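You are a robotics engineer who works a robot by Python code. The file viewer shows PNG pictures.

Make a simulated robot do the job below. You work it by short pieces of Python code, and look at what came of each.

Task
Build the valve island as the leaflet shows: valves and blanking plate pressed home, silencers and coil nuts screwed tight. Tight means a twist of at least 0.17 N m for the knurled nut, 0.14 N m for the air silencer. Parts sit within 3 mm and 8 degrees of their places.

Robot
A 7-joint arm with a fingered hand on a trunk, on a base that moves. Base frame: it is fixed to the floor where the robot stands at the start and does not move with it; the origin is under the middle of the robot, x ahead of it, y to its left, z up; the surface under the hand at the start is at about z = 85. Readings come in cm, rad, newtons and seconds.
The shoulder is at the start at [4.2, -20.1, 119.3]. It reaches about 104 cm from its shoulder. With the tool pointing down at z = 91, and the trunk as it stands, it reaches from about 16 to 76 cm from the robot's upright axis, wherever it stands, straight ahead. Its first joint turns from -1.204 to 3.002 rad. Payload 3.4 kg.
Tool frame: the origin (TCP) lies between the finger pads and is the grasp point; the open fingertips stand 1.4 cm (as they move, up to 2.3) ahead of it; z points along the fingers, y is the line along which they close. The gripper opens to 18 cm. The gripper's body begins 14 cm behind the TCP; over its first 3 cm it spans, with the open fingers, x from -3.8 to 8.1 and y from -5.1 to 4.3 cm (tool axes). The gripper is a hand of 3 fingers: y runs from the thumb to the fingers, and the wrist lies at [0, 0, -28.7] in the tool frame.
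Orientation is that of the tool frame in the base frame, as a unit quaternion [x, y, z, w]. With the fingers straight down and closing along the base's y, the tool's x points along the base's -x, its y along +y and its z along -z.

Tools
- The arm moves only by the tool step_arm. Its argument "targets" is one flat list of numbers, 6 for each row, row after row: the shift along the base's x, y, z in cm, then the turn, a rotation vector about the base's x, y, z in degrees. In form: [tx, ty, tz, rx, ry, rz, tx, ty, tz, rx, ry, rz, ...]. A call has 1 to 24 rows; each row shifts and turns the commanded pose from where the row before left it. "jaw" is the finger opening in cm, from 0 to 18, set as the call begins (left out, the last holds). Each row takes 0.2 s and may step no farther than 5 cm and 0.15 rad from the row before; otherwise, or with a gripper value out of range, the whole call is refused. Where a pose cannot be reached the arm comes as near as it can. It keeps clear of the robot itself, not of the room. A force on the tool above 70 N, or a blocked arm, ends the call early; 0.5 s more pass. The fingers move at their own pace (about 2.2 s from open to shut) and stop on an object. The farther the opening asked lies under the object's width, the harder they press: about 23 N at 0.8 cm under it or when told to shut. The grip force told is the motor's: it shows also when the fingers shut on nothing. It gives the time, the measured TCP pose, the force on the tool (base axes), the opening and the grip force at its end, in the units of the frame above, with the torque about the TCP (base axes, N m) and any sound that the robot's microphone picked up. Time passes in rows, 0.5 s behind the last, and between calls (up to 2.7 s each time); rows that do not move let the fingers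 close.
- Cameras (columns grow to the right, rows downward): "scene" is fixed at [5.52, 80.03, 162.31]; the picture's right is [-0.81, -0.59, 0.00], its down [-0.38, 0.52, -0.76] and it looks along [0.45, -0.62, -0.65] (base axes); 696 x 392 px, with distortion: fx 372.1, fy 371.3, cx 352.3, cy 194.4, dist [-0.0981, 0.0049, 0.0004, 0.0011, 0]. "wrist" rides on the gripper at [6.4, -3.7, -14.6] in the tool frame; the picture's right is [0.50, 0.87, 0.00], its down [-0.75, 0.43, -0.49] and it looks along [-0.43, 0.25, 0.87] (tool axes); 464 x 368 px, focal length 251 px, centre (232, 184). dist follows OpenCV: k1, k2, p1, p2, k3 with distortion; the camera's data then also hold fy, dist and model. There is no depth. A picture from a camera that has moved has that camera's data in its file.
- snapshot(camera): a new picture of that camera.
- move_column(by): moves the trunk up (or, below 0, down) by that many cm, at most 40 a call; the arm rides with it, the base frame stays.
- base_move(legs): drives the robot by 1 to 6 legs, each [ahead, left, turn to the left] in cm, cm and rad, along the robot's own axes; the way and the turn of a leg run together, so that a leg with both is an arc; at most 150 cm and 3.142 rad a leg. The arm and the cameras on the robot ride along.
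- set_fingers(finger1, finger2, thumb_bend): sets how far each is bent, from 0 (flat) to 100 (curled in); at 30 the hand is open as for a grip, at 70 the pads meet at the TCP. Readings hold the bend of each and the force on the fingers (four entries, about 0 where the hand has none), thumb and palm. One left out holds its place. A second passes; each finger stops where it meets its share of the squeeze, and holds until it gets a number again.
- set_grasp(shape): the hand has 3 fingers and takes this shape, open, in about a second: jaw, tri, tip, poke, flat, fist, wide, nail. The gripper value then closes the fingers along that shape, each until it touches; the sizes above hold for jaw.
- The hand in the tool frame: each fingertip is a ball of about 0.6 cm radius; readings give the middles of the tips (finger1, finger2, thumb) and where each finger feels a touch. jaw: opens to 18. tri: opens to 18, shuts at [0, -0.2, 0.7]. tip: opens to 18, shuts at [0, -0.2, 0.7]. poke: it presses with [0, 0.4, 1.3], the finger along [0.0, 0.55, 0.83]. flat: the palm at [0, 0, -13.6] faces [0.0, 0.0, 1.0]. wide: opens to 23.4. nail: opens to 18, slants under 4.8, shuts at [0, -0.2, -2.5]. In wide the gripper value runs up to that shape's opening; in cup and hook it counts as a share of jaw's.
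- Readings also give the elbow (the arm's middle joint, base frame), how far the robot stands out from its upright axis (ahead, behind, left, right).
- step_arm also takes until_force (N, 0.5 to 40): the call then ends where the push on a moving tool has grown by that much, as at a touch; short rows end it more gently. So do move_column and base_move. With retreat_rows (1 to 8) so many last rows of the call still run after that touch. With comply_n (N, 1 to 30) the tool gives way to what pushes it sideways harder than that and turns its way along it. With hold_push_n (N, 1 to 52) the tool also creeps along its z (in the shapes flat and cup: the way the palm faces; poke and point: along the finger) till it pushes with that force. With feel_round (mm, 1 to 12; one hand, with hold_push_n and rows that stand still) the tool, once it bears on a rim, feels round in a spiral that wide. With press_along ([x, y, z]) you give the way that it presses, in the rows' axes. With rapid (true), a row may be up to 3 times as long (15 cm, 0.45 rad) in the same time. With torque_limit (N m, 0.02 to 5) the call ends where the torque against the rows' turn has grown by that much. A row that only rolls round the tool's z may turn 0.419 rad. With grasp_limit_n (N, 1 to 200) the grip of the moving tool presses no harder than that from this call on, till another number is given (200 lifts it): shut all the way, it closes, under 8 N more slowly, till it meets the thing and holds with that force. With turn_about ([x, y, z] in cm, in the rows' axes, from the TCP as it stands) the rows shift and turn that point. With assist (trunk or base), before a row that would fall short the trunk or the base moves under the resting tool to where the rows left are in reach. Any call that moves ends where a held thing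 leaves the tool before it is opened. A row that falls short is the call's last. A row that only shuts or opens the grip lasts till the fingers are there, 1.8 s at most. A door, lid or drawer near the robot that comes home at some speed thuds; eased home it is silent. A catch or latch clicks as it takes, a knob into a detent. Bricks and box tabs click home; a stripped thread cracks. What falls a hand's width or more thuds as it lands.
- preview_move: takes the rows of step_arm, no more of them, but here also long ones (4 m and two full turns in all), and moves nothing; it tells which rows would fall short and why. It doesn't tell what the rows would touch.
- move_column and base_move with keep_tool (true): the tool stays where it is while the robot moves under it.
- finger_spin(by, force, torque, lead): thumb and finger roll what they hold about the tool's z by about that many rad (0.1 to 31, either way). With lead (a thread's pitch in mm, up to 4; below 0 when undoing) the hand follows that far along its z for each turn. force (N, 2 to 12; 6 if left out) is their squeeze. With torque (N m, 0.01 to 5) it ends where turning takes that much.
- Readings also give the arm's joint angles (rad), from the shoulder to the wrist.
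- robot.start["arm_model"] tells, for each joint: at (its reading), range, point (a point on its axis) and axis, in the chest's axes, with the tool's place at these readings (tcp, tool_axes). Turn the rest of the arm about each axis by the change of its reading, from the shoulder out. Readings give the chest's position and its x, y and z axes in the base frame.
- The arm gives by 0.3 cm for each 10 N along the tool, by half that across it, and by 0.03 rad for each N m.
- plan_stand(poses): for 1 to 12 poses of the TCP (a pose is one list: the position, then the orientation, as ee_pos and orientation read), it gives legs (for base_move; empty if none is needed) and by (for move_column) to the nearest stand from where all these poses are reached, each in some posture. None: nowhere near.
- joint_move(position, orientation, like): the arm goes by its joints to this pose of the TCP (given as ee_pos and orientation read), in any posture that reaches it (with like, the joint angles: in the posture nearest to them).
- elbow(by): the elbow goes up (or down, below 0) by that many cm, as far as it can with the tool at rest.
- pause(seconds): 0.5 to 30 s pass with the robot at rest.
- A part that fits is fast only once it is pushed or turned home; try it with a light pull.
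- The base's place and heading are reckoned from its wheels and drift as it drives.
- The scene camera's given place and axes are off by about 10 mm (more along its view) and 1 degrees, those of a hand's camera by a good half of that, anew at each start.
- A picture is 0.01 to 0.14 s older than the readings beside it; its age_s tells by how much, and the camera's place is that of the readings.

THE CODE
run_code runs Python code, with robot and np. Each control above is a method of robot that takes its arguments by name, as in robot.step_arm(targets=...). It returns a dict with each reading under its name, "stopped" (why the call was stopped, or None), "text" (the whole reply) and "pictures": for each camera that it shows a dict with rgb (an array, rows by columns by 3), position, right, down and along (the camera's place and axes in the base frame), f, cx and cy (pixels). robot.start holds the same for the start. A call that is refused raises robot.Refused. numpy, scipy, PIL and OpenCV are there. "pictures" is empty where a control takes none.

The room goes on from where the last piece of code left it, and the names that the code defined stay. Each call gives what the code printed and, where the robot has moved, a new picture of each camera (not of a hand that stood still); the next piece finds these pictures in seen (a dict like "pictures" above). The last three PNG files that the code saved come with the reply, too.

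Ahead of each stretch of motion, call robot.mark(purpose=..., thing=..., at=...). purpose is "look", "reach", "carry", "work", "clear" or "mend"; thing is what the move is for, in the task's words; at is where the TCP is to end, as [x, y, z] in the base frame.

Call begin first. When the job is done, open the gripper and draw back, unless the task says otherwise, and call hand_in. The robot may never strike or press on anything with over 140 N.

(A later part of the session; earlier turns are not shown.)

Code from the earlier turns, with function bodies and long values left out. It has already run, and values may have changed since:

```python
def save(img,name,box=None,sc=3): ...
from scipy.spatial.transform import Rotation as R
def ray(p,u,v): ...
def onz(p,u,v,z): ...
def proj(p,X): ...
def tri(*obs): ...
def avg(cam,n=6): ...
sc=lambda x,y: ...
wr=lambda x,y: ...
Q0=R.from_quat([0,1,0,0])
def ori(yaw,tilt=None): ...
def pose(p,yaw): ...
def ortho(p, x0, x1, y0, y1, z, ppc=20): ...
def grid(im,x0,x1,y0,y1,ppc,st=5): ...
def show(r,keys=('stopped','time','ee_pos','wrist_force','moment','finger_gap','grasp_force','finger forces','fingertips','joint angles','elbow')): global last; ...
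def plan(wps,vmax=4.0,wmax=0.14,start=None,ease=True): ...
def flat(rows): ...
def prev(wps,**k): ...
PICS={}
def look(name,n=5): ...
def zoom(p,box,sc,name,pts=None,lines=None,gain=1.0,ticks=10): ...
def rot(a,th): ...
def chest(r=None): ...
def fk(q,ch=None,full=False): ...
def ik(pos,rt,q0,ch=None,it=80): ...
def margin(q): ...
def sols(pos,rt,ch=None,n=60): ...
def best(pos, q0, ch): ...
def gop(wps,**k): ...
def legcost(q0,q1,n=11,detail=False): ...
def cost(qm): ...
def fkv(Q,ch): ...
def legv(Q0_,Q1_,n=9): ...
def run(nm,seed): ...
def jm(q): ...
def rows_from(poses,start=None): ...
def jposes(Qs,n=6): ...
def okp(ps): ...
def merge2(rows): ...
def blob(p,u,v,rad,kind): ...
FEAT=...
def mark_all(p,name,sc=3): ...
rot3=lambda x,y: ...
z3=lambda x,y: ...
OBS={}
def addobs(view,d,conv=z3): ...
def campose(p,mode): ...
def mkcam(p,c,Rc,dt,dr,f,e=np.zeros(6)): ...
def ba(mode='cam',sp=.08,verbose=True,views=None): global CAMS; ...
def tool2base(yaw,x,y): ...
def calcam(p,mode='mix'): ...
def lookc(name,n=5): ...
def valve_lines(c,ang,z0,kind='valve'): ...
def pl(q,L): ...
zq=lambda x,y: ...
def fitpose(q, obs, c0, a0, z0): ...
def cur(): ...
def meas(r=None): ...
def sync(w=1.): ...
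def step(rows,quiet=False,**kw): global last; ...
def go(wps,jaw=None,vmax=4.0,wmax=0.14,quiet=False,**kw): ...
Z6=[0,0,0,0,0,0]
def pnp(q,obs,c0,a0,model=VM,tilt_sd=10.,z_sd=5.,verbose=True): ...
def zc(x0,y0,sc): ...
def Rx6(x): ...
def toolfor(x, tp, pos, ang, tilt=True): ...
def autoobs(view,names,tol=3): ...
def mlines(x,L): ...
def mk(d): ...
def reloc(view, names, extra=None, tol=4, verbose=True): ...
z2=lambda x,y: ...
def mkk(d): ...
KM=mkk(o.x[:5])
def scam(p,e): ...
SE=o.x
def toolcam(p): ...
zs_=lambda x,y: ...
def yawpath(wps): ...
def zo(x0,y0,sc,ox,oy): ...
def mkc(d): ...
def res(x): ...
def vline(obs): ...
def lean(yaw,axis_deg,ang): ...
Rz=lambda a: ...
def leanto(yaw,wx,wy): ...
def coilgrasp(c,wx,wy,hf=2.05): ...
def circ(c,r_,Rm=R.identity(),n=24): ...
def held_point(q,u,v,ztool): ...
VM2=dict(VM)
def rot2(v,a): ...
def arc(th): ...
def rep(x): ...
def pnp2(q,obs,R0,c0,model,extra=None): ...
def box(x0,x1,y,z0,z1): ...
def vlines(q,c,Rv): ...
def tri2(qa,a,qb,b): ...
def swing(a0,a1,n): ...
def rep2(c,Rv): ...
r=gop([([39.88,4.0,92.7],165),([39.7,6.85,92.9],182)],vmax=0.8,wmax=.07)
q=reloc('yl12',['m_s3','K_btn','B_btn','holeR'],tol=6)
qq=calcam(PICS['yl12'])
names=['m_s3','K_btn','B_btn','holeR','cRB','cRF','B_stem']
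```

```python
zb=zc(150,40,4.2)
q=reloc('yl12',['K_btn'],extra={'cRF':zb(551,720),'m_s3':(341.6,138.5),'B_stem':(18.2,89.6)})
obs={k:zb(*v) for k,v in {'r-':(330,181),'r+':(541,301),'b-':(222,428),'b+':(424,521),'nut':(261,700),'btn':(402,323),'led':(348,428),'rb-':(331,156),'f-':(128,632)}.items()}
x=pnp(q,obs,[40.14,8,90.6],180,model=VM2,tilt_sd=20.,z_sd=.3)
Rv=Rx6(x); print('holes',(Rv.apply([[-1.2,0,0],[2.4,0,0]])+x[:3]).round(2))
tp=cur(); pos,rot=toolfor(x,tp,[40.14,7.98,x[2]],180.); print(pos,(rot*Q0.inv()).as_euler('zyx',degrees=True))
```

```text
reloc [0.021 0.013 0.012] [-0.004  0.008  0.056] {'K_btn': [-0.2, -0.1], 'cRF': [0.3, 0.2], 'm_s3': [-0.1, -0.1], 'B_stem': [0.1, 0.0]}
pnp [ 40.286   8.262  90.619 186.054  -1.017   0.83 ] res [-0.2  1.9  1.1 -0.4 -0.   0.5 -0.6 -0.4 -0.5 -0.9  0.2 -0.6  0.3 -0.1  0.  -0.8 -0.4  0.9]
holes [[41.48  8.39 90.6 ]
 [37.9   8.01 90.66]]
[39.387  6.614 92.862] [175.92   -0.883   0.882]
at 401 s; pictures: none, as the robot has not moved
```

```python
r=gop([(pos+[0,0,-0.45],rot)],vmax=0.4,wmax=.04)
q=lookc('yl13'); zoom(q,(150,40,330,250),4.2,'b.png',gain=1.3,lines=vlines(q,np.array([40.14,7.98,90.17]),R.from_euler('z',180,degrees=True)))
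qq=q; zoom(qq,(0,0,380,230),2.6,'a.png',pts=proj(qq,np.array([FEAT[n][0] for n in names])),gain=1.2,ticks=20)
```

```text
{'stopped': None, 'time': 402.6, 'ee_pos': [39.58, 6.45, 92.5], 'wrist_force': [0.5, -0.4, -3.1], 'moment': [-0.06, 0.0, 0.07], 'finger_gap': 3.28, 'grasp_force': 23.1, 'finger forces': [17.7, 20.2, 0.0, 0.0, 30.4, 0.0], 'fingertips': [[0.74, 0.38, 0.4], [-0.21, 0.49, 0.53], [-0.02, -3.16, 0.59]], 'joint angles': [0.773, 1.595, -0.621, 2.361, -1.511, 1.595, -0.717], 'elbow': [15.9, -20.56, 119.82]} yaw/tilt [175.88  -0.71   0.66]
   touch : [[0.59, 0.18, 0.61], [-0.23, 0.18, 0.74], [-0.06, -2.92, 0.62]]
   joints allow a turn about the tool's z of : [3.665, -2.269]
   est [39.425  6.581 92.43 ] dev [ 0.193 -0.164  0.088]
at 403 s; pictures: scene, wrist, b.png, a.png
```

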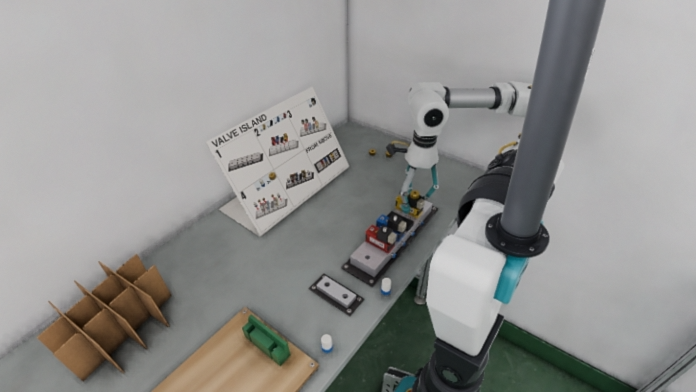

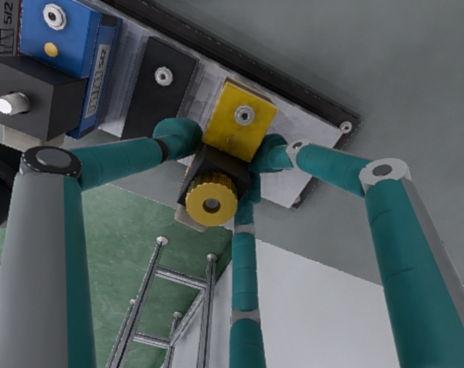

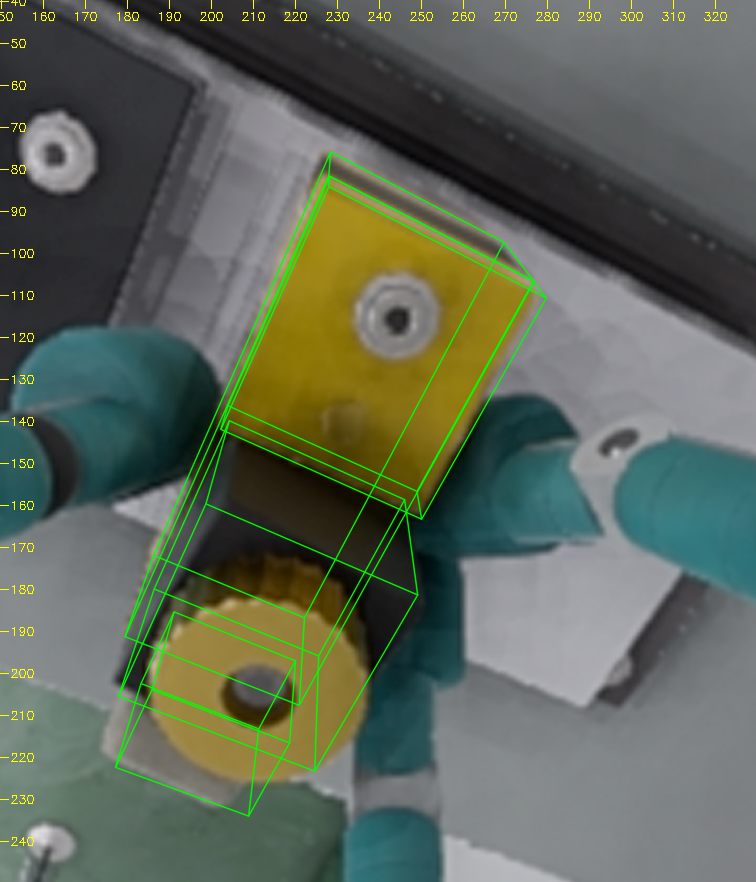

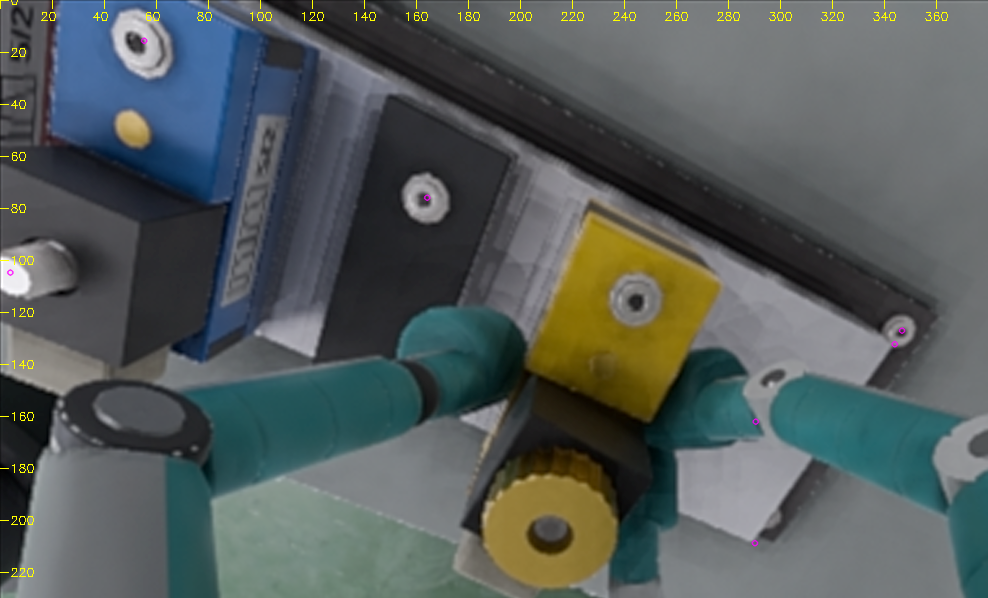

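```python
robot.mark(purpose="mend", thing="yellow valve", at=[39.45,6.5,91.2])
r=step([[0,-0.04,-.2,0,0,0]]+[[0,0,-.15,0,0,0]]*9,until_force=4)
r=step([Z6]*8,hold_push_n=22,press_along=[0,0,-1],feel_round=3); print(r['text'])
q=lookc('yl14'); zoom(q,(150,40,330,250),4.2,'b.png',gain=1.3,lines=vlines(q,np.array([40.14,7.98,88.95]),R.from_euler('z',180,degrees=True)))
s=avg('scene',4); sq=scam(s,SE); zoom(sq,(375,160,455,240),11,'a.png',gain=1.2)
```

```text
{'stopped': "stopped in row 6: the force on the tool changed by as much as was asked; the commanded pose now lies on the row's line, as far along as the tool got", 'time': 404.2, 'ee_pos': [39.41, 6.52, 92.05], 'wrist_force': [-0.2, -1.4, -1.5], 'moment': [-0.04, 0.0, 0.04], 'finger_gap': 3.27, 'grasp_force': 22.9, 'finger forces': [18.6, 20.3, 0.0, 0.0, 30.1, 0.1], 'fingertips': [[0.74, 0.38, 0.4], [-0.21, 0.49, 0.53], [-0.02, -3.16, 0.59]], 'joint angles': [0.766, 1.595, -0.63, 2.363, -1.524, 1.585, -0.717], 'elbow': [16.06, -20.3, 119.8]} yaw/tilt [175.88  -0.71   0.66]
   touch : [[0.6, 0.11, 0.66], [-0.23, 0.23, 0.7], [-0.01, -2.87, 0.59]]
   joints allow a turn about the tool's z of : [3.665, -2.269]
   stopped in row 6 : the force on the tool changed by as much as was asked; the commanded pose now lies on the row's line, as far along as the tool got
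   est [39.41  6.52 92.05] dev [-0.015 -0.021  1.17 ]
{'stopped': 'stopped in row 8: it sank and bears again, or is held from two sides; the commanded pose is now the measured one', 'time': 412.9, 'ee_pos': [39.3, 6.46, 91.24], 'wrist_force': [0.3, 1.7, -1.3], 'moment': [-0.01, 0.01, 0.02], 'finger_gap': 3.38, 'grasp_force': 22.8, 'finger forces': [0.0, 0.0, 0.0, 0.1, 25.6, 0.0], 'fingertips': [[0.65, 0.6, 0.4], [0.01, 0.63, 0.33], [-0.05, -3.15, 0.55]], 'joint angles': [0.744, 1.815, -0.775, 2.332, -1.389, 1.253, -0.906], 'elbow': [10.8, -19.73, 125.95]} yaw/tilt [174.67  -2.37   8.96]
   mean force : [-0.46, -0.46, 7.41]
   touch : [None, None, [-0.01, -2.83, 0.57]]
   joints allow a turn about the tool's z of : [4.538, -2.094]
   the tool went since the first touch : [-0.13, -0.08, -0.67]
   stopped in row 8 : it sank and bears again, or is held from two sides; the commanded pose is now the measured one
   est [39.3   6.46 91.24] dev [-0.11 -0.06 -0.81]
time: 412.9
ee_pos: [39.3, 6.46, 91.24]
orientation: [0.996, -0.048, 0.017, -0.079]
wrist_force: [0.3, 1.7, -1.3]
mean force: [-0.46, -0.46, 7.41]
moment: [-0.01, 0.01, 0.02]
finger_gap: 3.38
grasp_force: 22.8
shape: tip
bend: [70.0, 71.0, 58.0]
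finger forces: [0.0, 0.0, 0.0, 0.1, 25.6, 0.0]
fingertips: [[0.65, 0.6, 0.4], [0.01, 0.63, 0.33], [-0.05, -3.15, 0.55]]
touch: [-, -, [-0.01, -2.83, 0.57]]
joint angles: [0.744, 1.815, -0.775, 2.332, -1.389, 1.253, -0.906]
elbow: [10.8, -19.73, 125.95]
joints allow a turn about the tool's z of: [4.538, -2.094]
the tool went since the first touch: [-0.13, -0.08, -0.67]
trunk travel left (down, up): [-29.7, 24.6]
robot x, y, heading: [9.29, 38.39, 0.001]
stands out: [38.4, 28.6, 25.7, 66.4]
chest position: [11.5, 37.41, 119.01]
chest axes: [[0.9971, 0.0029, -0.0765], [-0.0025, 1.0, 0.005], [0.0765, -0.0048, 0.9971]]
stopped in row 8: it sank and bears again, or is held from two sides; the commanded pose is now the measured one
at 413 s; pictures: scene, wrist, b.png, a.png
```

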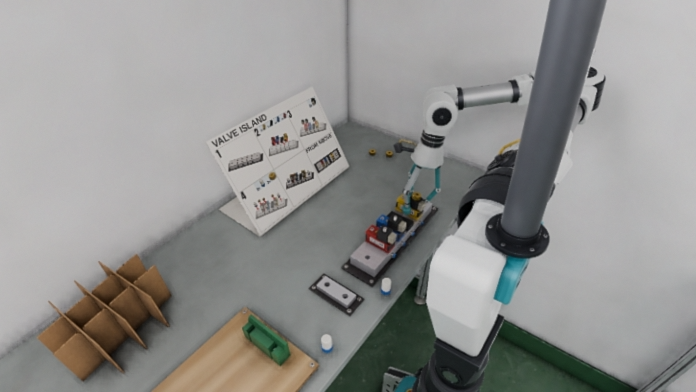

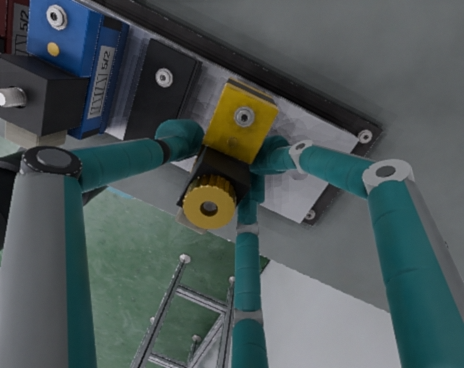

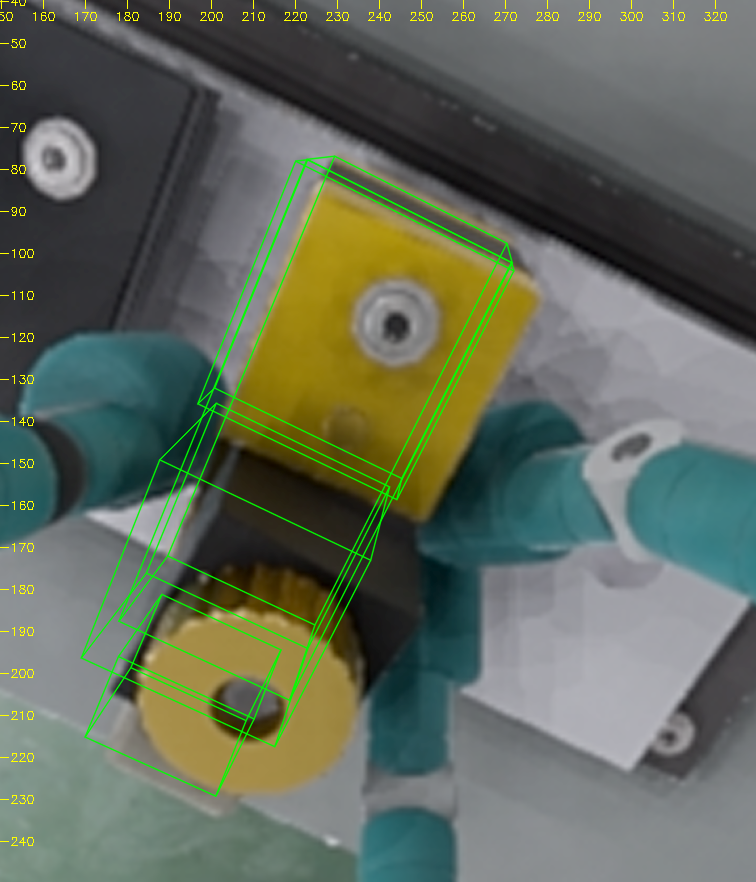

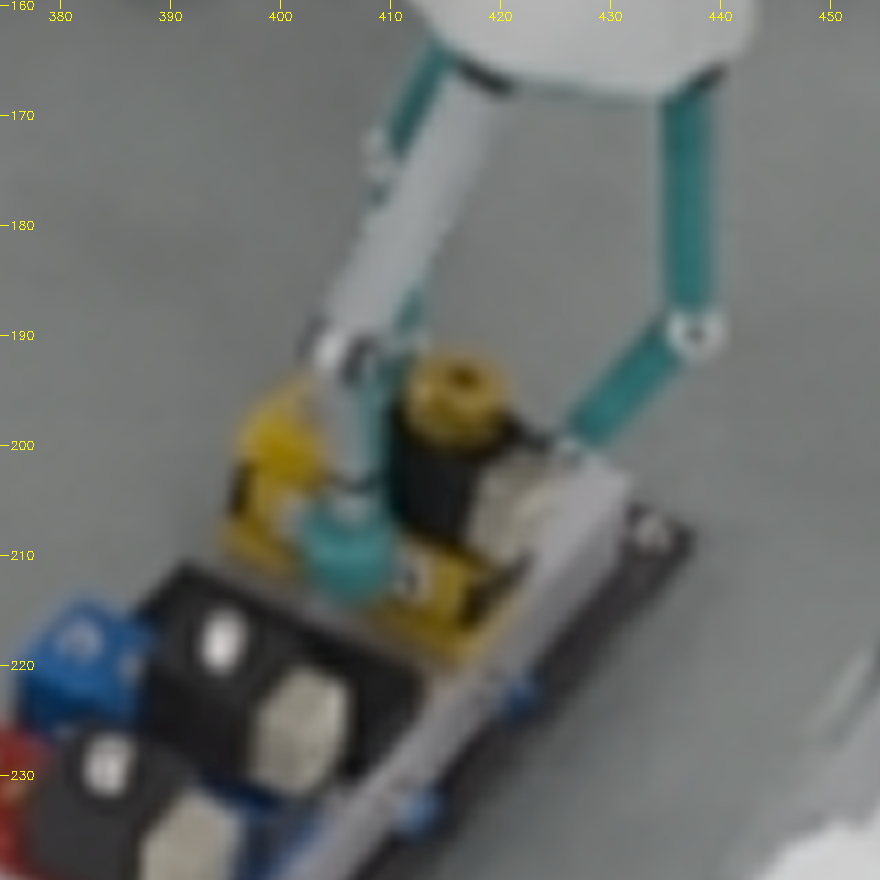

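```python
zb=zc(150,40,4.2)
q=reloc('yl14',['K_btn','B_btn','m_s3'],extra={'cRF':zb(633,771)})
obs={k:zb(*v) for k,v in {'r-':(319,181),'r+':(542,296),'b-':(214,433),'b+':(422,520),'nut':(250,708),'btn':(396,322),'led':(344,430),'rb-':(335,157)}.items()}
x=pnp(q,obs,[40.14,8,89.3],180,model=VM2,tilt_sd=20.,z_sd=.3)
Rv=Rx6(x); print('holes',(Rv.apply([[-1.2,0,0],[2.4,0,0]])+x[:3]).round(2))
tp=cur(); pos,rot=toolfor(x,tp,[x[0],x[1],x[2]],180.); print(pos,(rot*Q0.inv()).as_euler('zyx',degrees=True))
```

```text
reloc [-0.037  0.083  0.06 ] [-0.108 -0.05   0.068] {'K_btn': [-1.0, 0.1], 'B_btn': [0.4, 0.1], 'm_s3': [2.2, -1.0], 'cRF': [-1.2, 0.5]}
pnp [ 40.167   7.986  89.509 180.197   5.885  -1.55 ] res [-0.1  1.   0.5 -0.3  0.4  0.4  0.   1.  -0.6 -0.8  0.3 -0.7  0.3  0.  -0.8 -0.5]
holes [[41.37  7.99 89.54]
 [37.77  7.98 89.44]]
[39.345  6.65  91.41 ] [174.309  -0.843   3.067]
at 413 s; pictures: none, as the robot has not moved
```

```python
r=gop([(pos+[0,0,-0.12],rot)],vmax=0.4,wmax=.035)
r=step([[0,0,-.15,0,0,0]]*12,until_force=24); print(r['text'])
q=lookc('yl15'); zoom(q,(150,40,330,250),4.2,'b.png',gain=1.3,lines=vlines(q,np.array([40.14,7.98,88.95]),R.from_euler('z',180,degrees=True)))
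```

```text
{'stopped': None, 'time': 414.3, 'ee_pos': [39.38, 6.73, 91.44], 'wrist_force': [-2.6, 1.3, 3.4], 'moment': [0.1, -0.02, 0.05], 'finger_gap': 3.3, 'grasp_force': 23.4, 'finger forces': [0.0, 0.0, 0.1, 0.0, 25.5, 0.0], 'fingertips': [[0.52, 0.6, 0.34], [-0.03, 0.74, 0.54], [0.02, -3.04, 0.62]], 'joint angles': [0.728, 1.667, -0.651, 2.353, -1.491, 1.47, -0.75], 'elbow': [14.63, -20.44, 121.57]} yaw/tilt [174.41  -1.19   3.27]
   touch : [None, None, [-0.05, -2.7, 0.56]]
   joints allow a turn about the tool's z of : [3.665, -2.094]
   est [39.352  6.666 91.32 ] dev [0.035 0.08  0.15 ]
{'stopped': None, 'time': 416.9, 'ee_pos': [39.43, 6.63, 90.63], 'wrist_force': [-1.4, 0.6, 26.1], 'moment': [0.15, -0.06, -0.02], 'finger_gap': 3.44, 'grasp_force': 22.8, 'finger forces': [0.0, 0.0, 0.0, 0.0, 26.9, 0.1], 'fingertips': [[0.65, 0.58, 0.38], [-0.03, 0.64, 0.37], [0.02, -3.04, 0.62]], 'joint angles': [0.71, 1.67, -0.67, 2.351, -1.513, 1.436, -0.754], 'elbow': [14.6, -20.62, 121.82]} yaw/tilt [174.43  -1.65   3.25]
   touch : [None, None, [0.0, -2.79, 0.52]]
   joints allow a turn about the tool's z of : [3.665, -2.094]
   heard : snap
   est [39.43  6.63 90.63] dev [ 0.078 -0.036  1.11 ]
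time: 416.9
ee_pos: [39.43, 6.63, 90.63]
orientation: [0.998, -0.049, 0.013, -0.029]
wrist_force: [-1.4, 0.6, 26.1]
moment: [0.15, -0.06, -0.02]
finger_gap: 3.44
grasp_force: 22.8
shape: tip
bend: [70.0, 71.0, 58.0]
finger forces: [0.0, 0.0, 0.0, 0.0, 26.9, 0.1]
fingertips: [[0.65, 0.58, 0.38], [-0.03, 0.64, 0.37], [0.02, -3.04, 0.62]]
touch: [-, -, [0.0, -2.79, 0.52]]
joint angles: [0.71, 1.67, -0.67, 2.351, -1.513, 1.436, -0.754]
elbow: [14.6, -20.62, 121.82]
joints allow a turn about the tool's z of: [3.665, -2.094]
trunk travel left (down, up): [-29.7, 24.6]
robot x, y, heading: [9.29, 38.39, 0.001]
stands out: [38.9, 28.6, 25.7, 66.6]
chest position: [11.23, 37.71, 119.0]
chest axes: [[0.9972, 0.0026, -0.0745], [-0.0024, 1.0, 0.0035], [0.0745, -0.0033, 0.9972]]
heard: snap
at 417 s; pictures: scene, wrist, b.png
```

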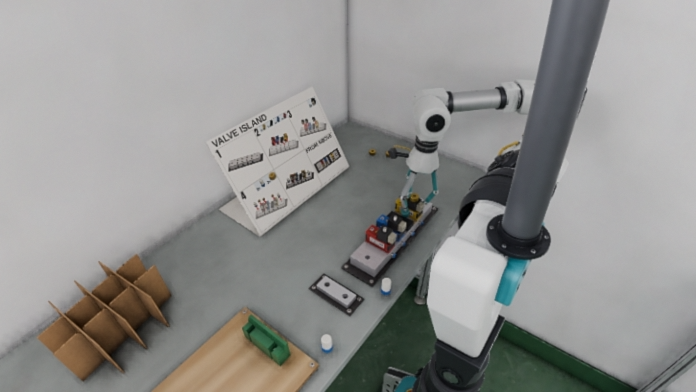

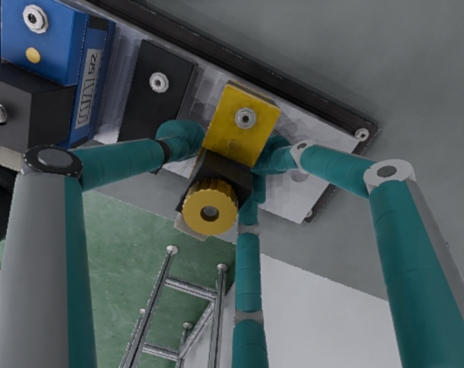

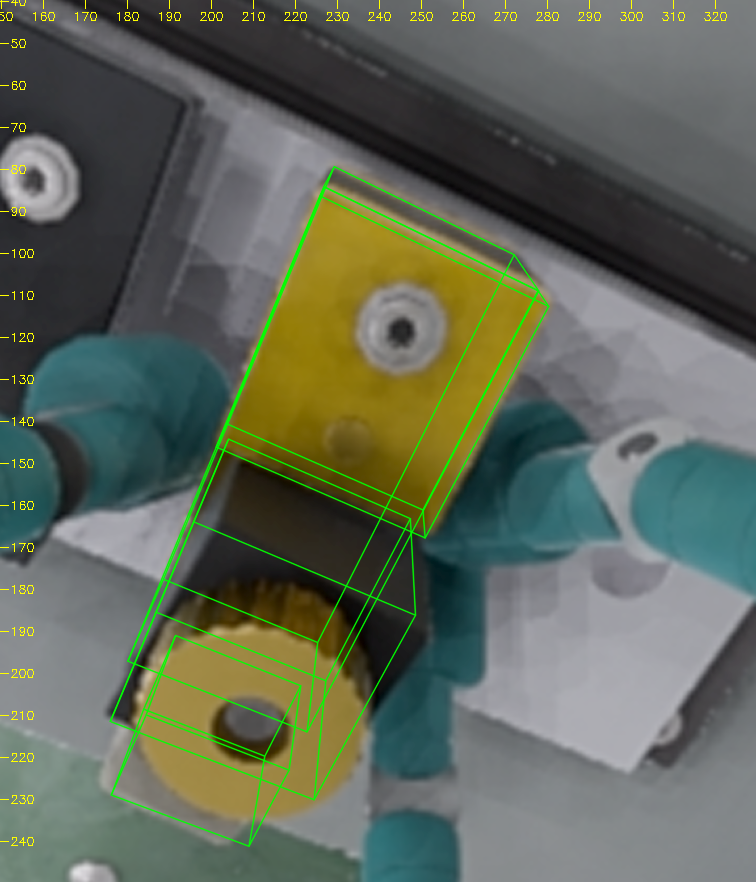

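```python
robot.mark(purpose="clear", thing="yellow valve", at=[38.93,8.0,96.3])
r=step([[0,0,.42,0,0,0]]*2+[Z6,Z6]); sync(1.)
print(r['mean force'])
p0=cur()[0]
r=step([Z6,[0,0.15,.1,0,0,0],[0,0.2,.4,0,0,0]],jaw=6.0); sync(1.)
robot.mark(purpose="reach", thing="knurled nut", at=[38.93,8.0,96.3])
r=gop([([39.35,7.15,94.5],ori(175,[1.5,-.7,0])),([38.93,8.0,96.35],175)],vmax=1.2)
q=lookc('yl16'); q=reloc('yl16',['K_btn','B_btn','holeR'])
zoom(q,(170,50,330,210),5,'b.png',gain=1.3,lines=vlines(q,np.array([40.14,7.98,88.95]),R.from_euler('z',180,degrees=True)))
s=avg('scene',4); sq=scam(s,SE); zoom(sq,(365,170,445,260),10,'a.png',gain=1.2)
```

```text
{'stopped': None, 'time': 417.8, 'ee_pos': [39.38, 6.67, 90.34], 'wrist_force': [0.2, 2.7, 3.9], 'moment': [0.08, -0.04, 0.01], 'finger_gap': 3.38, 'grasp_force': 22.6, 'finger forces': [0.1, 0.0, 0.0, 0.0, 26.8, 0.1], 'fingertips': [[0.65, 0.58, 0.38], [-0.03, 0.64, 0.37], [0.02, -3.04, 0.62]], 'joint angles': [0.71, 1.67, -0.668, 2.353, -1.511, 1.44, -0.752], 'elbow': [14.6, -20.62, 121.82]} yaw/tilt [174.42  -1.31   3.38]
   mean force : [0.05, 3.98, 4.83]
   touch : [None, None, [-0.04, -2.76, 0.5]]
   joints allow a turn about the tool's z of : [3.665, -2.094]
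   est [39.38  6.67 90.34] dev [-0.05  0.04 -1.13]
[0.05, 3.98, 4.83]
{'stopped': None, 'time': 424.6, 'ee_pos': [39.4, 6.4, 90.83], 'wrist_force': [1.2, -11.4, 1.2], 'moment': [0.0, -0.01, -0.05], 'finger_gap': 6.75, 'grasp_force': 0.1, 'finger forces': [0.0, 0.1, 0.0, 0.0, 10.2, 0.1], 'fingertips': [[3.08, 1.75, 0.69], [-3.08, 1.8, 0.7], [0.04, -4.38, 0.65]], 'joint angles': [0.717, 1.641, -0.648, 2.354, -1.515, 1.491, -0.724], 'elbow': [15.19, -20.3, 121.15]} yaw/tilt [174.05  -0.72   2.72]
   touch : [None, None, [-0.38, -5.08, 0.71]]
   joints allow a turn about the tool's z of : [3.665, -2.094]
   heard : pop
   est [39.4   6.4  90.83] dev [ 0.02 -0.62 -0.01]
{'stopped': None, 'time': 427.1, 'ee_pos': [39.03, 8.71, 96.27], 'wrist_force': [-0.5, 0.5, -0.4], 'moment': [0.02, -0.02, 0.01], 'finger_gap': 5.94, 'grasp_force': 0.0, 'finger forces': [0.0, 0.0, 0.1, 0.0, 0.0, 0.0], 'fingertips': [[3.08, 1.75, 0.69], [-3.08, 1.8, 0.7], [0.01, -3.61, 0.79]], 'joint angles': [0.85, 1.44, -0.517, 2.375, -1.452, 1.815, -0.586], 'elbow': [20.34, -20.21, 116.16]} yaw/tilt [175.19  -0.36   0.33]
   joints allow a turn about the tool's z of : [3.491, -2.269]
   est [39.03  8.71 96.27] dev [ 0.1   0.71 -0.08]
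miss yl16 K_btn [210.691  80.324] (np.float64(202.93424211164523), np.float64(79.24668067283017))
reloc [-0.028 -0.076  0.222] [-0.038 -0.003  0.1  ] {'B_btn': [-0.2, 0.1], 'holeR': [0.3, -0.1]}
at 427 s; pictures: scene, wrist, b.png, a.png
```

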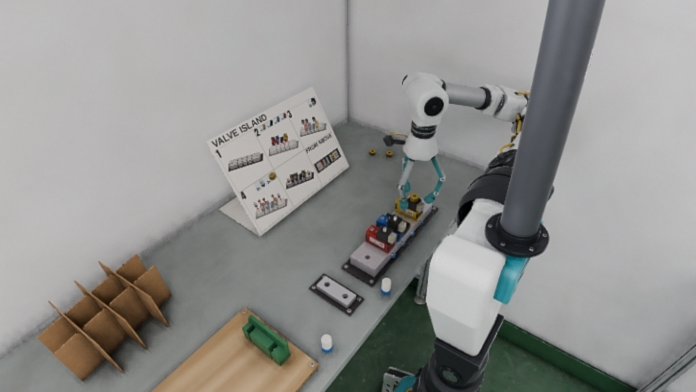

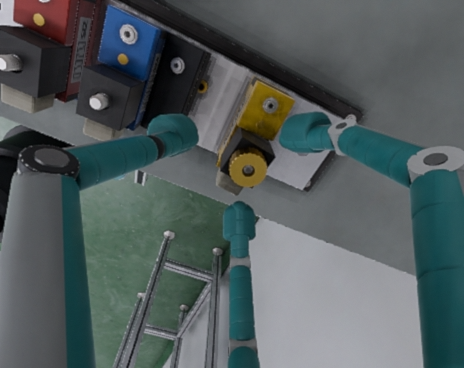

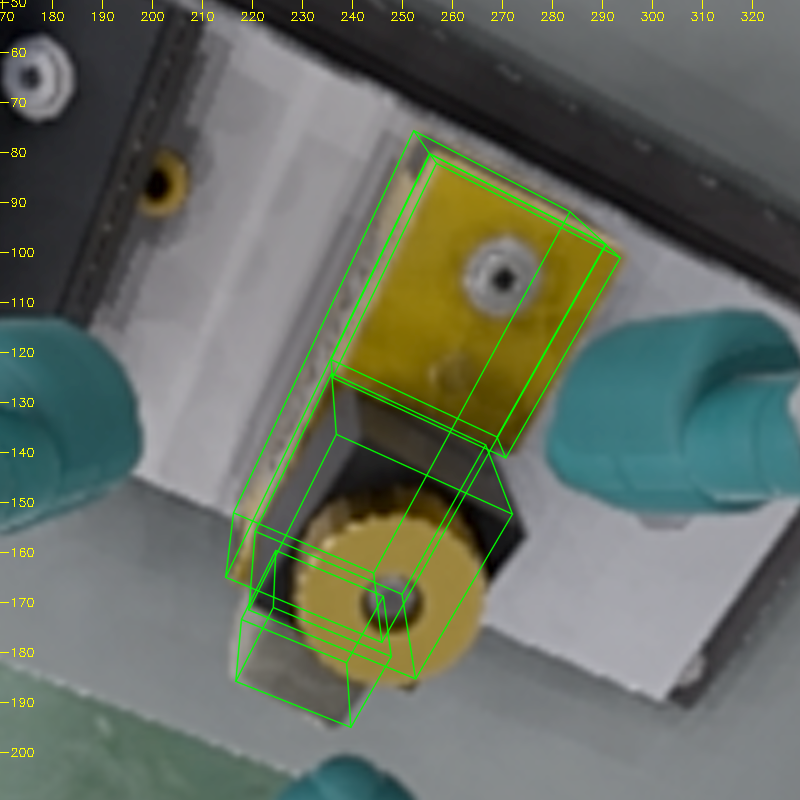

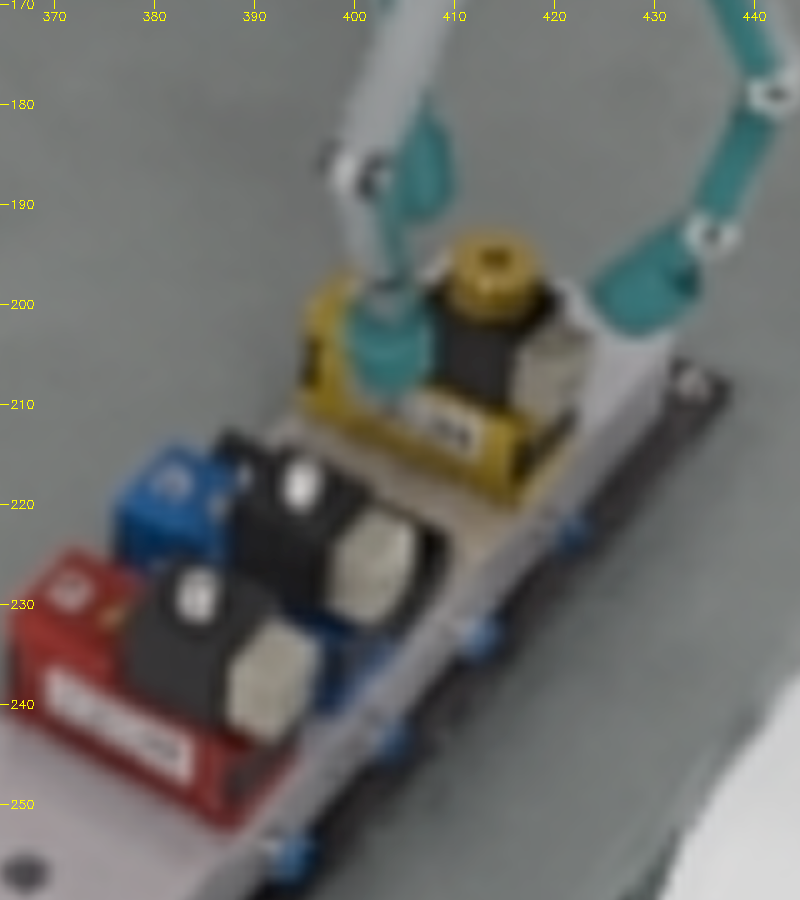

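```python
print({k:np.round(v,2).tolist() for k,v in KM.items()})
zoom(q,(90,10,240,150),6,'b.png',gain=1.7)
s=avg('scene',8); sq=scam(s,SE); zoom(sq,(375,200,425,245),18,'a.png',gain=1.5)
```

```text
{'r-': [-3.61, -1.42, 1.42], 'r+': [-3.61, 1.42, 1.42], 'f-': [3.61, -1.42, 1.42], 'f+': [3.61, 1.42, 1.42], 'btn': [-2.01, 0.0, 1.62], 'rb-': [-3.61, -1.42, 0.0], 'fb-': [3.61, -1.42, 0.0], 'rb+': [-3.61, 1.42, 0.0]}
at 427 s; pictures: b.png, a.png
```

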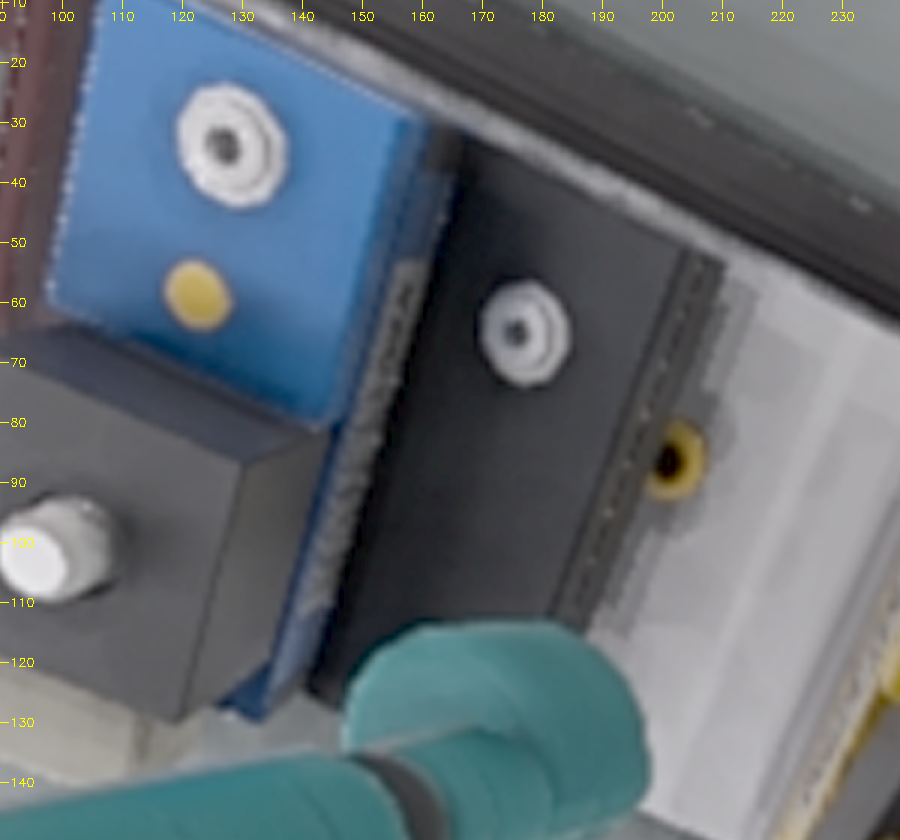

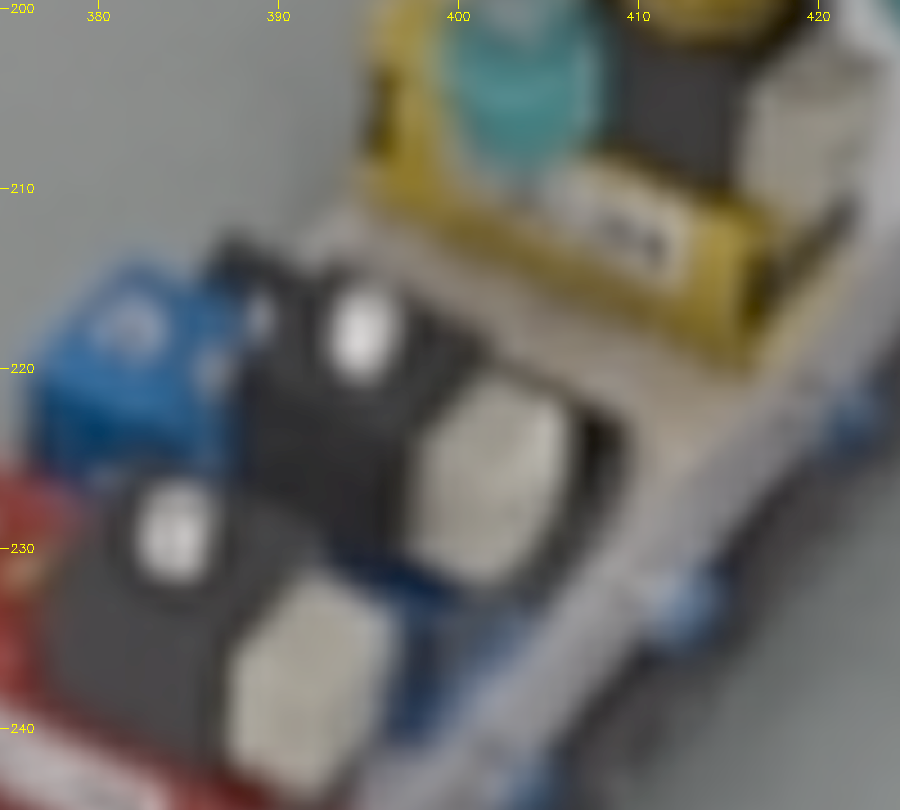

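```python
zb=zc(90,10,6)
q=reloc('yl16',['B_btn','holeR'],extra={'B_stem':zb(31,556)})
K2=dict(KM); K2['fb+']=[3.61,1.42,0]
obs={k:zb(*v) for k,v in {'r+':(686,250),'r-':(466,139),'f-':(305,691),'btn':(523,333),'rb+':(727,267)}.items()}
x=pnp(q,obs,[40.14,14.7,89.4],180,model=K2,tilt_sd=30.,z_sd=.3)
Rv=Rx6(x)
for k in K2: print(k,(Rv.apply(K2[k])+x[:3]).round(2))
KE=box(-3.61,3.61,1.42,0,1.42)
def klines(q,c,Rv): return [tuple(proj(q,Rv.apply(np.array(e))+c)) for e in KE]
zoom(q,(90,10,240,150),6,'b.png',gain=1.7,lines=klines(q,x[:3],Rv))
zoom(sq,(375,200,425,245),18,'a.png',gain=1.5,lines=klines(sq,x[:3],Rv))
```

```text
reloc [-0.025 -0.071  0.222] [-0.046  0.001  0.092] {'B_btn': [-0.1, 0.2], 'holeR': [0.4, -0.1], 'B_stem': [-0.0, -0.1]}
pnp [ 40.271  14.461  89.604 179.896 -16.4    -0.208] res [-0.4  0.5  0.8 -0.4  0.   0.3  0.  -0.1 -0.5 -0.4]
r- [43.88 16.22 90.58]
r+ [43.87 13.49 91.38]
f- [36.66 16.23 90.55]
f+ [36.65 13.5  91.35]
btn [42.27 14.92 91.17]
rb- [43.88 15.82 89.22]
fb- [36.67 15.83 89.19]
rb+ [43.88 13.09 90.02]
fb+ [36.66 13.1  89.99]
at 427 s; pictures: b.png, a.png
```

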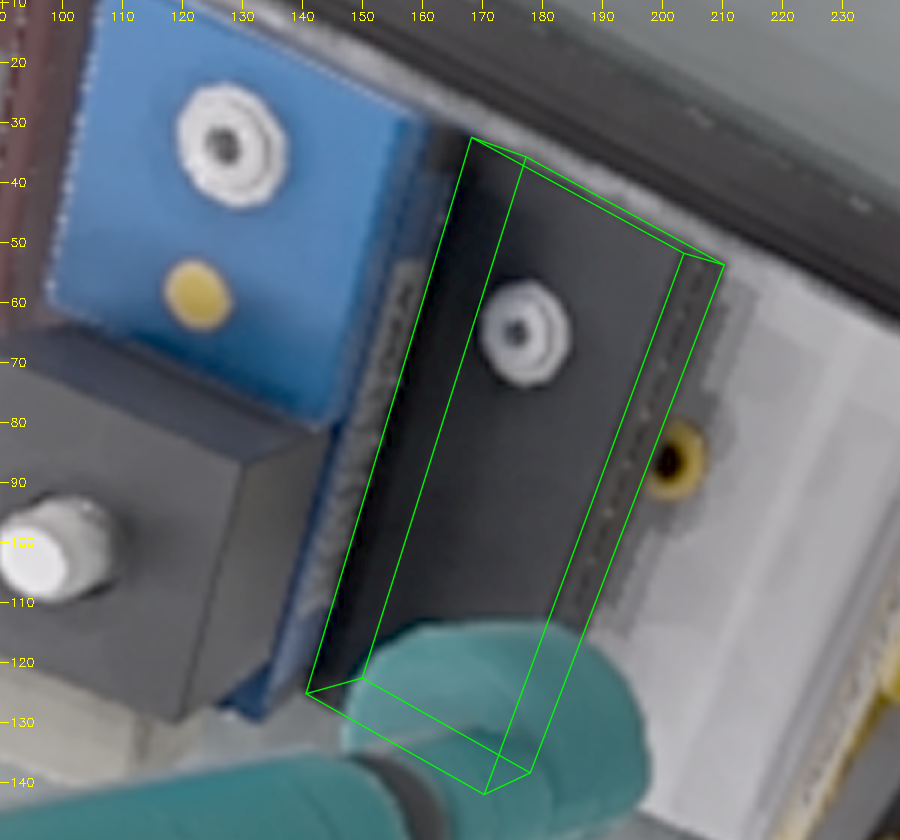

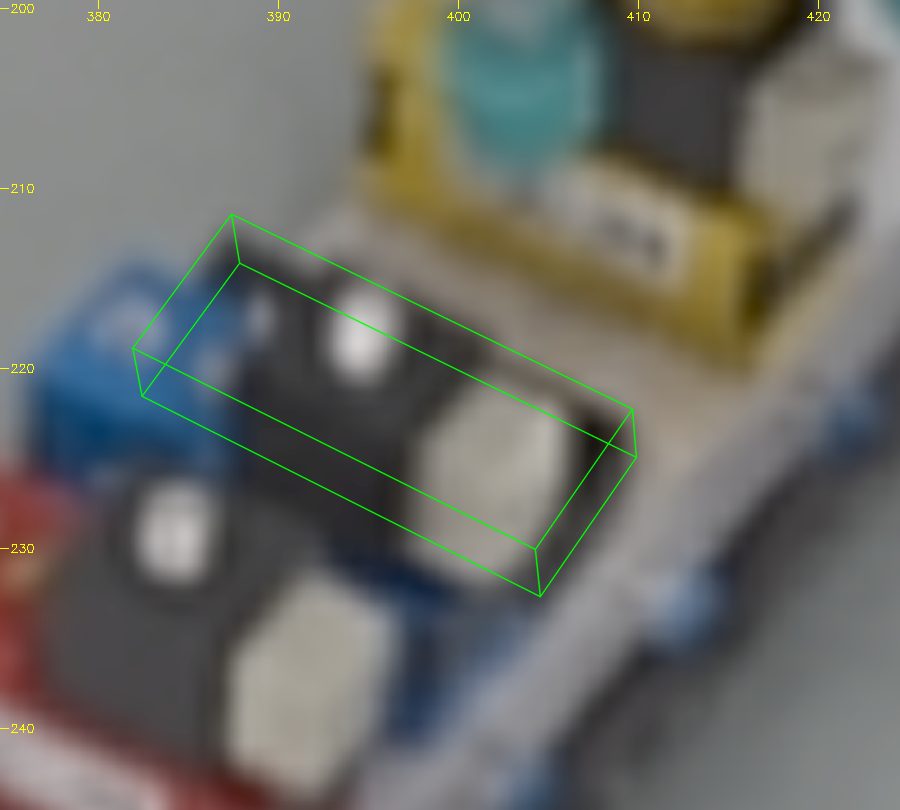

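```python
sync(1.)
robot.mark(purpose="mend", thing="blanking plate", at=[44.4,14.3,95.0])
r=gop([([39.3,9.0,98.6],185)],vmax=1.5,grasp_limit_n=10,quiet=True)
r=robot.set_fingers(finger1=65,finger2=65,thumb_bend=30); last=r
r=gop([([43.5,13.6,98.8],ori(255,[-5,0,0])),([44.5,14.4,97.0],ori(270,[-8,0,0])),([44.5,14.4,94.5],ori(270,[-8,0,0]))],vmax=2.0,wmax=.14)
print(r['bend'])
q=lookc('kb1')
```

```text
{'stopped': None, 'time': 432.7, 'ee_pos': [44.48, 14.33, 94.49], 'wrist_force': [0.5, 0.5, -0.3], 'moment': [0.02, 0.0, -0.03], 'finger_gap': 9.13, 'grasp_force': 0.1, 'finger forces': [0.1, 0.1, 0.0, 0.0, 0.0, 0.0], 'fingertips': [[1.5, 0.9, 0.8], [-1.56, 0.93, 0.73], [-0.07, -9.6, 0.81]], 'joint angles': [1.522, 1.094, -1.299, 2.264, -1.566, 1.866, -1.984], 'elbow': [33.92, -14.57, 117.64]} yaw/tilt [-90.06   0.25  -8.03]
   joints allow a turn about the tool's z of : [4.887, -0.873]
   est [44.496 14.386 94.498] dev [-0.02 -0.07 -0.01]
[65.0, 65.0, 29.0]
at 433 s; pictures: scene, wrist
```

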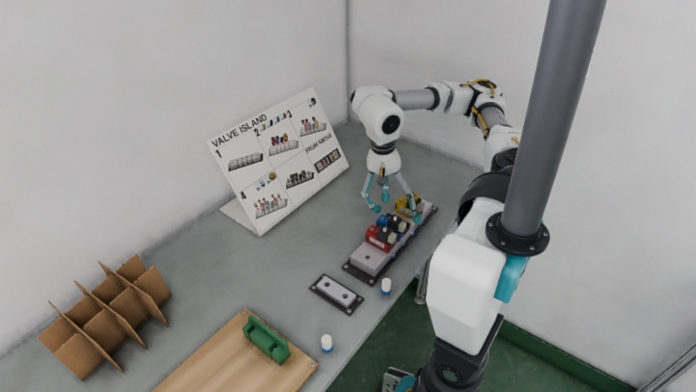

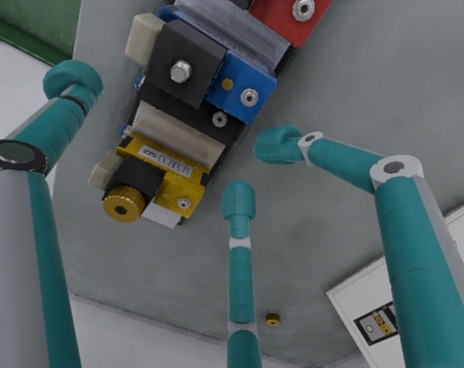

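```python
q=reloc('kb1',['B_btn','R_btn','Y_btn'],extra={'B_stem':(177.5,75)}) if False else reloc('kb1',['B_btn','R_btn','Y_btn'])
zoom(q,(110,55,270,225),5.4,'b.png',gain=1.7,lines=klines(q,np.array([40.15,14.65,89.25]),Rv))
```

```text
miss kb1 R_btn [303.453   3.179] (np.float64(302.7618164725514), np.float64(7.748911308033854))
reloc [ 0.001 -0.013 -0.034] [ 0.014  0.001 -0.045] {'B_btn': [0.1, 0.1], 'Y_btn': [-0.1, -0.2]}
at 433 s; pictures: b.png
```

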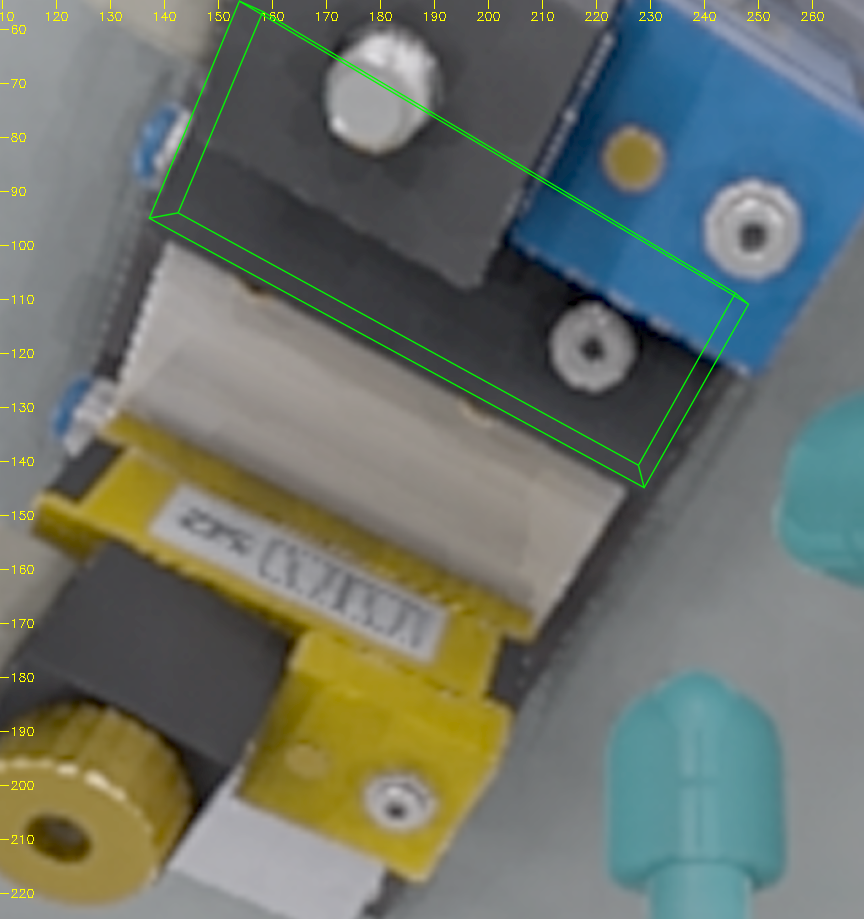

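```python
zb2=zc(110,55,5.4)
print(tri((CAMS['yl16'],*zb(523,333)),(q,*zb2(592,347))))
print('Y_btn',onz(q,*zb2(398,803),92.83),'B_btn',onz(q,*zb2(753,230),92.82))
for zz in (91.0,91.3): print(zz,onz(q,*zb2(168,242),zz),onz(q,*zb2(625,487),zz))
```

```text
(array([42.199, 14.984, 90.704]), [0.0, 0.0])
Y_btn [42.844  8.003 92.83 ] B_btn [42.89  17.984 92.82 ]
91.0 [36.84  13.521 91.   ] [43.533 13.534 91.   ]
91.3 [36.905 13.674 91.3  ] [43.479 13.686 91.3  ]
at 433 s; pictures: none, as the robot has not moved
```

```python
r=gop([([44.4,14.45,91.6],None),([44.0,14.45,90.68],None)],vmax=.9,until_force=3)
if not r['stopped']:
    r=robot.set_fingers(finger1=70,finger2=70,thumb_bend=42); show(r); print(r['bend'])
    if r['finger forces'][4]<6: r=robot.pause(seconds=1); show(r); print(r['bend'])
q=lookc('kb2'); zoom(q,(90,55,290,225),4.6,'b.png',gain=1.7)
```

```text
{'stopped': None, 'time': 434.8, 'ee_pos': [43.95, 14.44, 90.78], 'wrist_force': [-0.3, 0.7, -0.2], 'moment': [-0.01, 0.01, -0.01], 'finger_gap': 9.13, 'grasp_force': 0.1, 'finger forces': [0.1, 0.0, 0.0, 0.0, 0.1, 0.0], 'fingertips': [[1.5, 0.9, 0.8], [-1.56, 0.93, 0.73], [-0.07, -9.6, 0.81]], 'joint angles': [1.449, 1.11, -1.333, 2.286, -1.651, 1.808, -1.981], 'elbow': [32.9, -14.97, 115.94]} yaw/tilt [-90.08   0.09  -8.03]
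   joints allow a turn about the tool's z of : [4.887, -0.873]
   est [43.99  14.448 90.7  ] dev [-0.05 -0.01  0.1 ]
{'stopped': None, 'time': 436.1, 'ee_pos': [43.96, 14.44, 90.78], 'wrist_force': [0.7, 0.1, -0.4], 'moment': [0.0, -0.01, 0.01], 'finger_gap': 7.51, 'grasp_force': 0.0, 'finger forces': [0.1, 0.1, 0.1, 0.0, 0.0, 0.1], 'fingertips': [[0.66, 0.42, 0.78], [-0.56, 0.47, 0.74], [-0.02, -8.64, 0.83]], 'joint angles': [1.449, 1.11, -1.333, 2.286, -1.651, 1.806, -1.983], 'elbow': [32.9, -14.97, 115.94]} yaw/tilt [-90.08   0.09  -8.03]
   mean force : [0.02, -0.04, -0.09]
[70.0, 70.0, 34.0]
{'stopped': None, 'time': 437.1, 'ee_pos': [43.97, 14.43, 90.78], 'wrist_force': [0.1, -0.6, -0.1], 'moment': [0.01, 0.0, 0.01], 'finger_gap': 6.98, 'grasp_force': 2.5, 'finger forces': [1.5, 1.5, 0.0, 0.1, 2.2, 0.0], 'fingertips': [[0.62, 0.34, 0.71], [-0.58, 0.46, 0.86], [-0.02, -8.03, 0.76]], 'joint angles': [1.449, 1.11, -1.333, 2.286, -1.653, 1.806, -1.983], 'elbow': [32.9, -14.97, 115.94]} yaw/tilt [-90.08   0.09  -8.03]
   mean force : [-0.1, -0.09, 0.03]
   touch : [[0.52, 0.01, 0.77], [-0.4, -0.05, 0.67], [0.06, -7.58, 0.28]]
[70.0, 70.0, 37.0]
at 437 s; pictures: scene, wrist, b.png
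```

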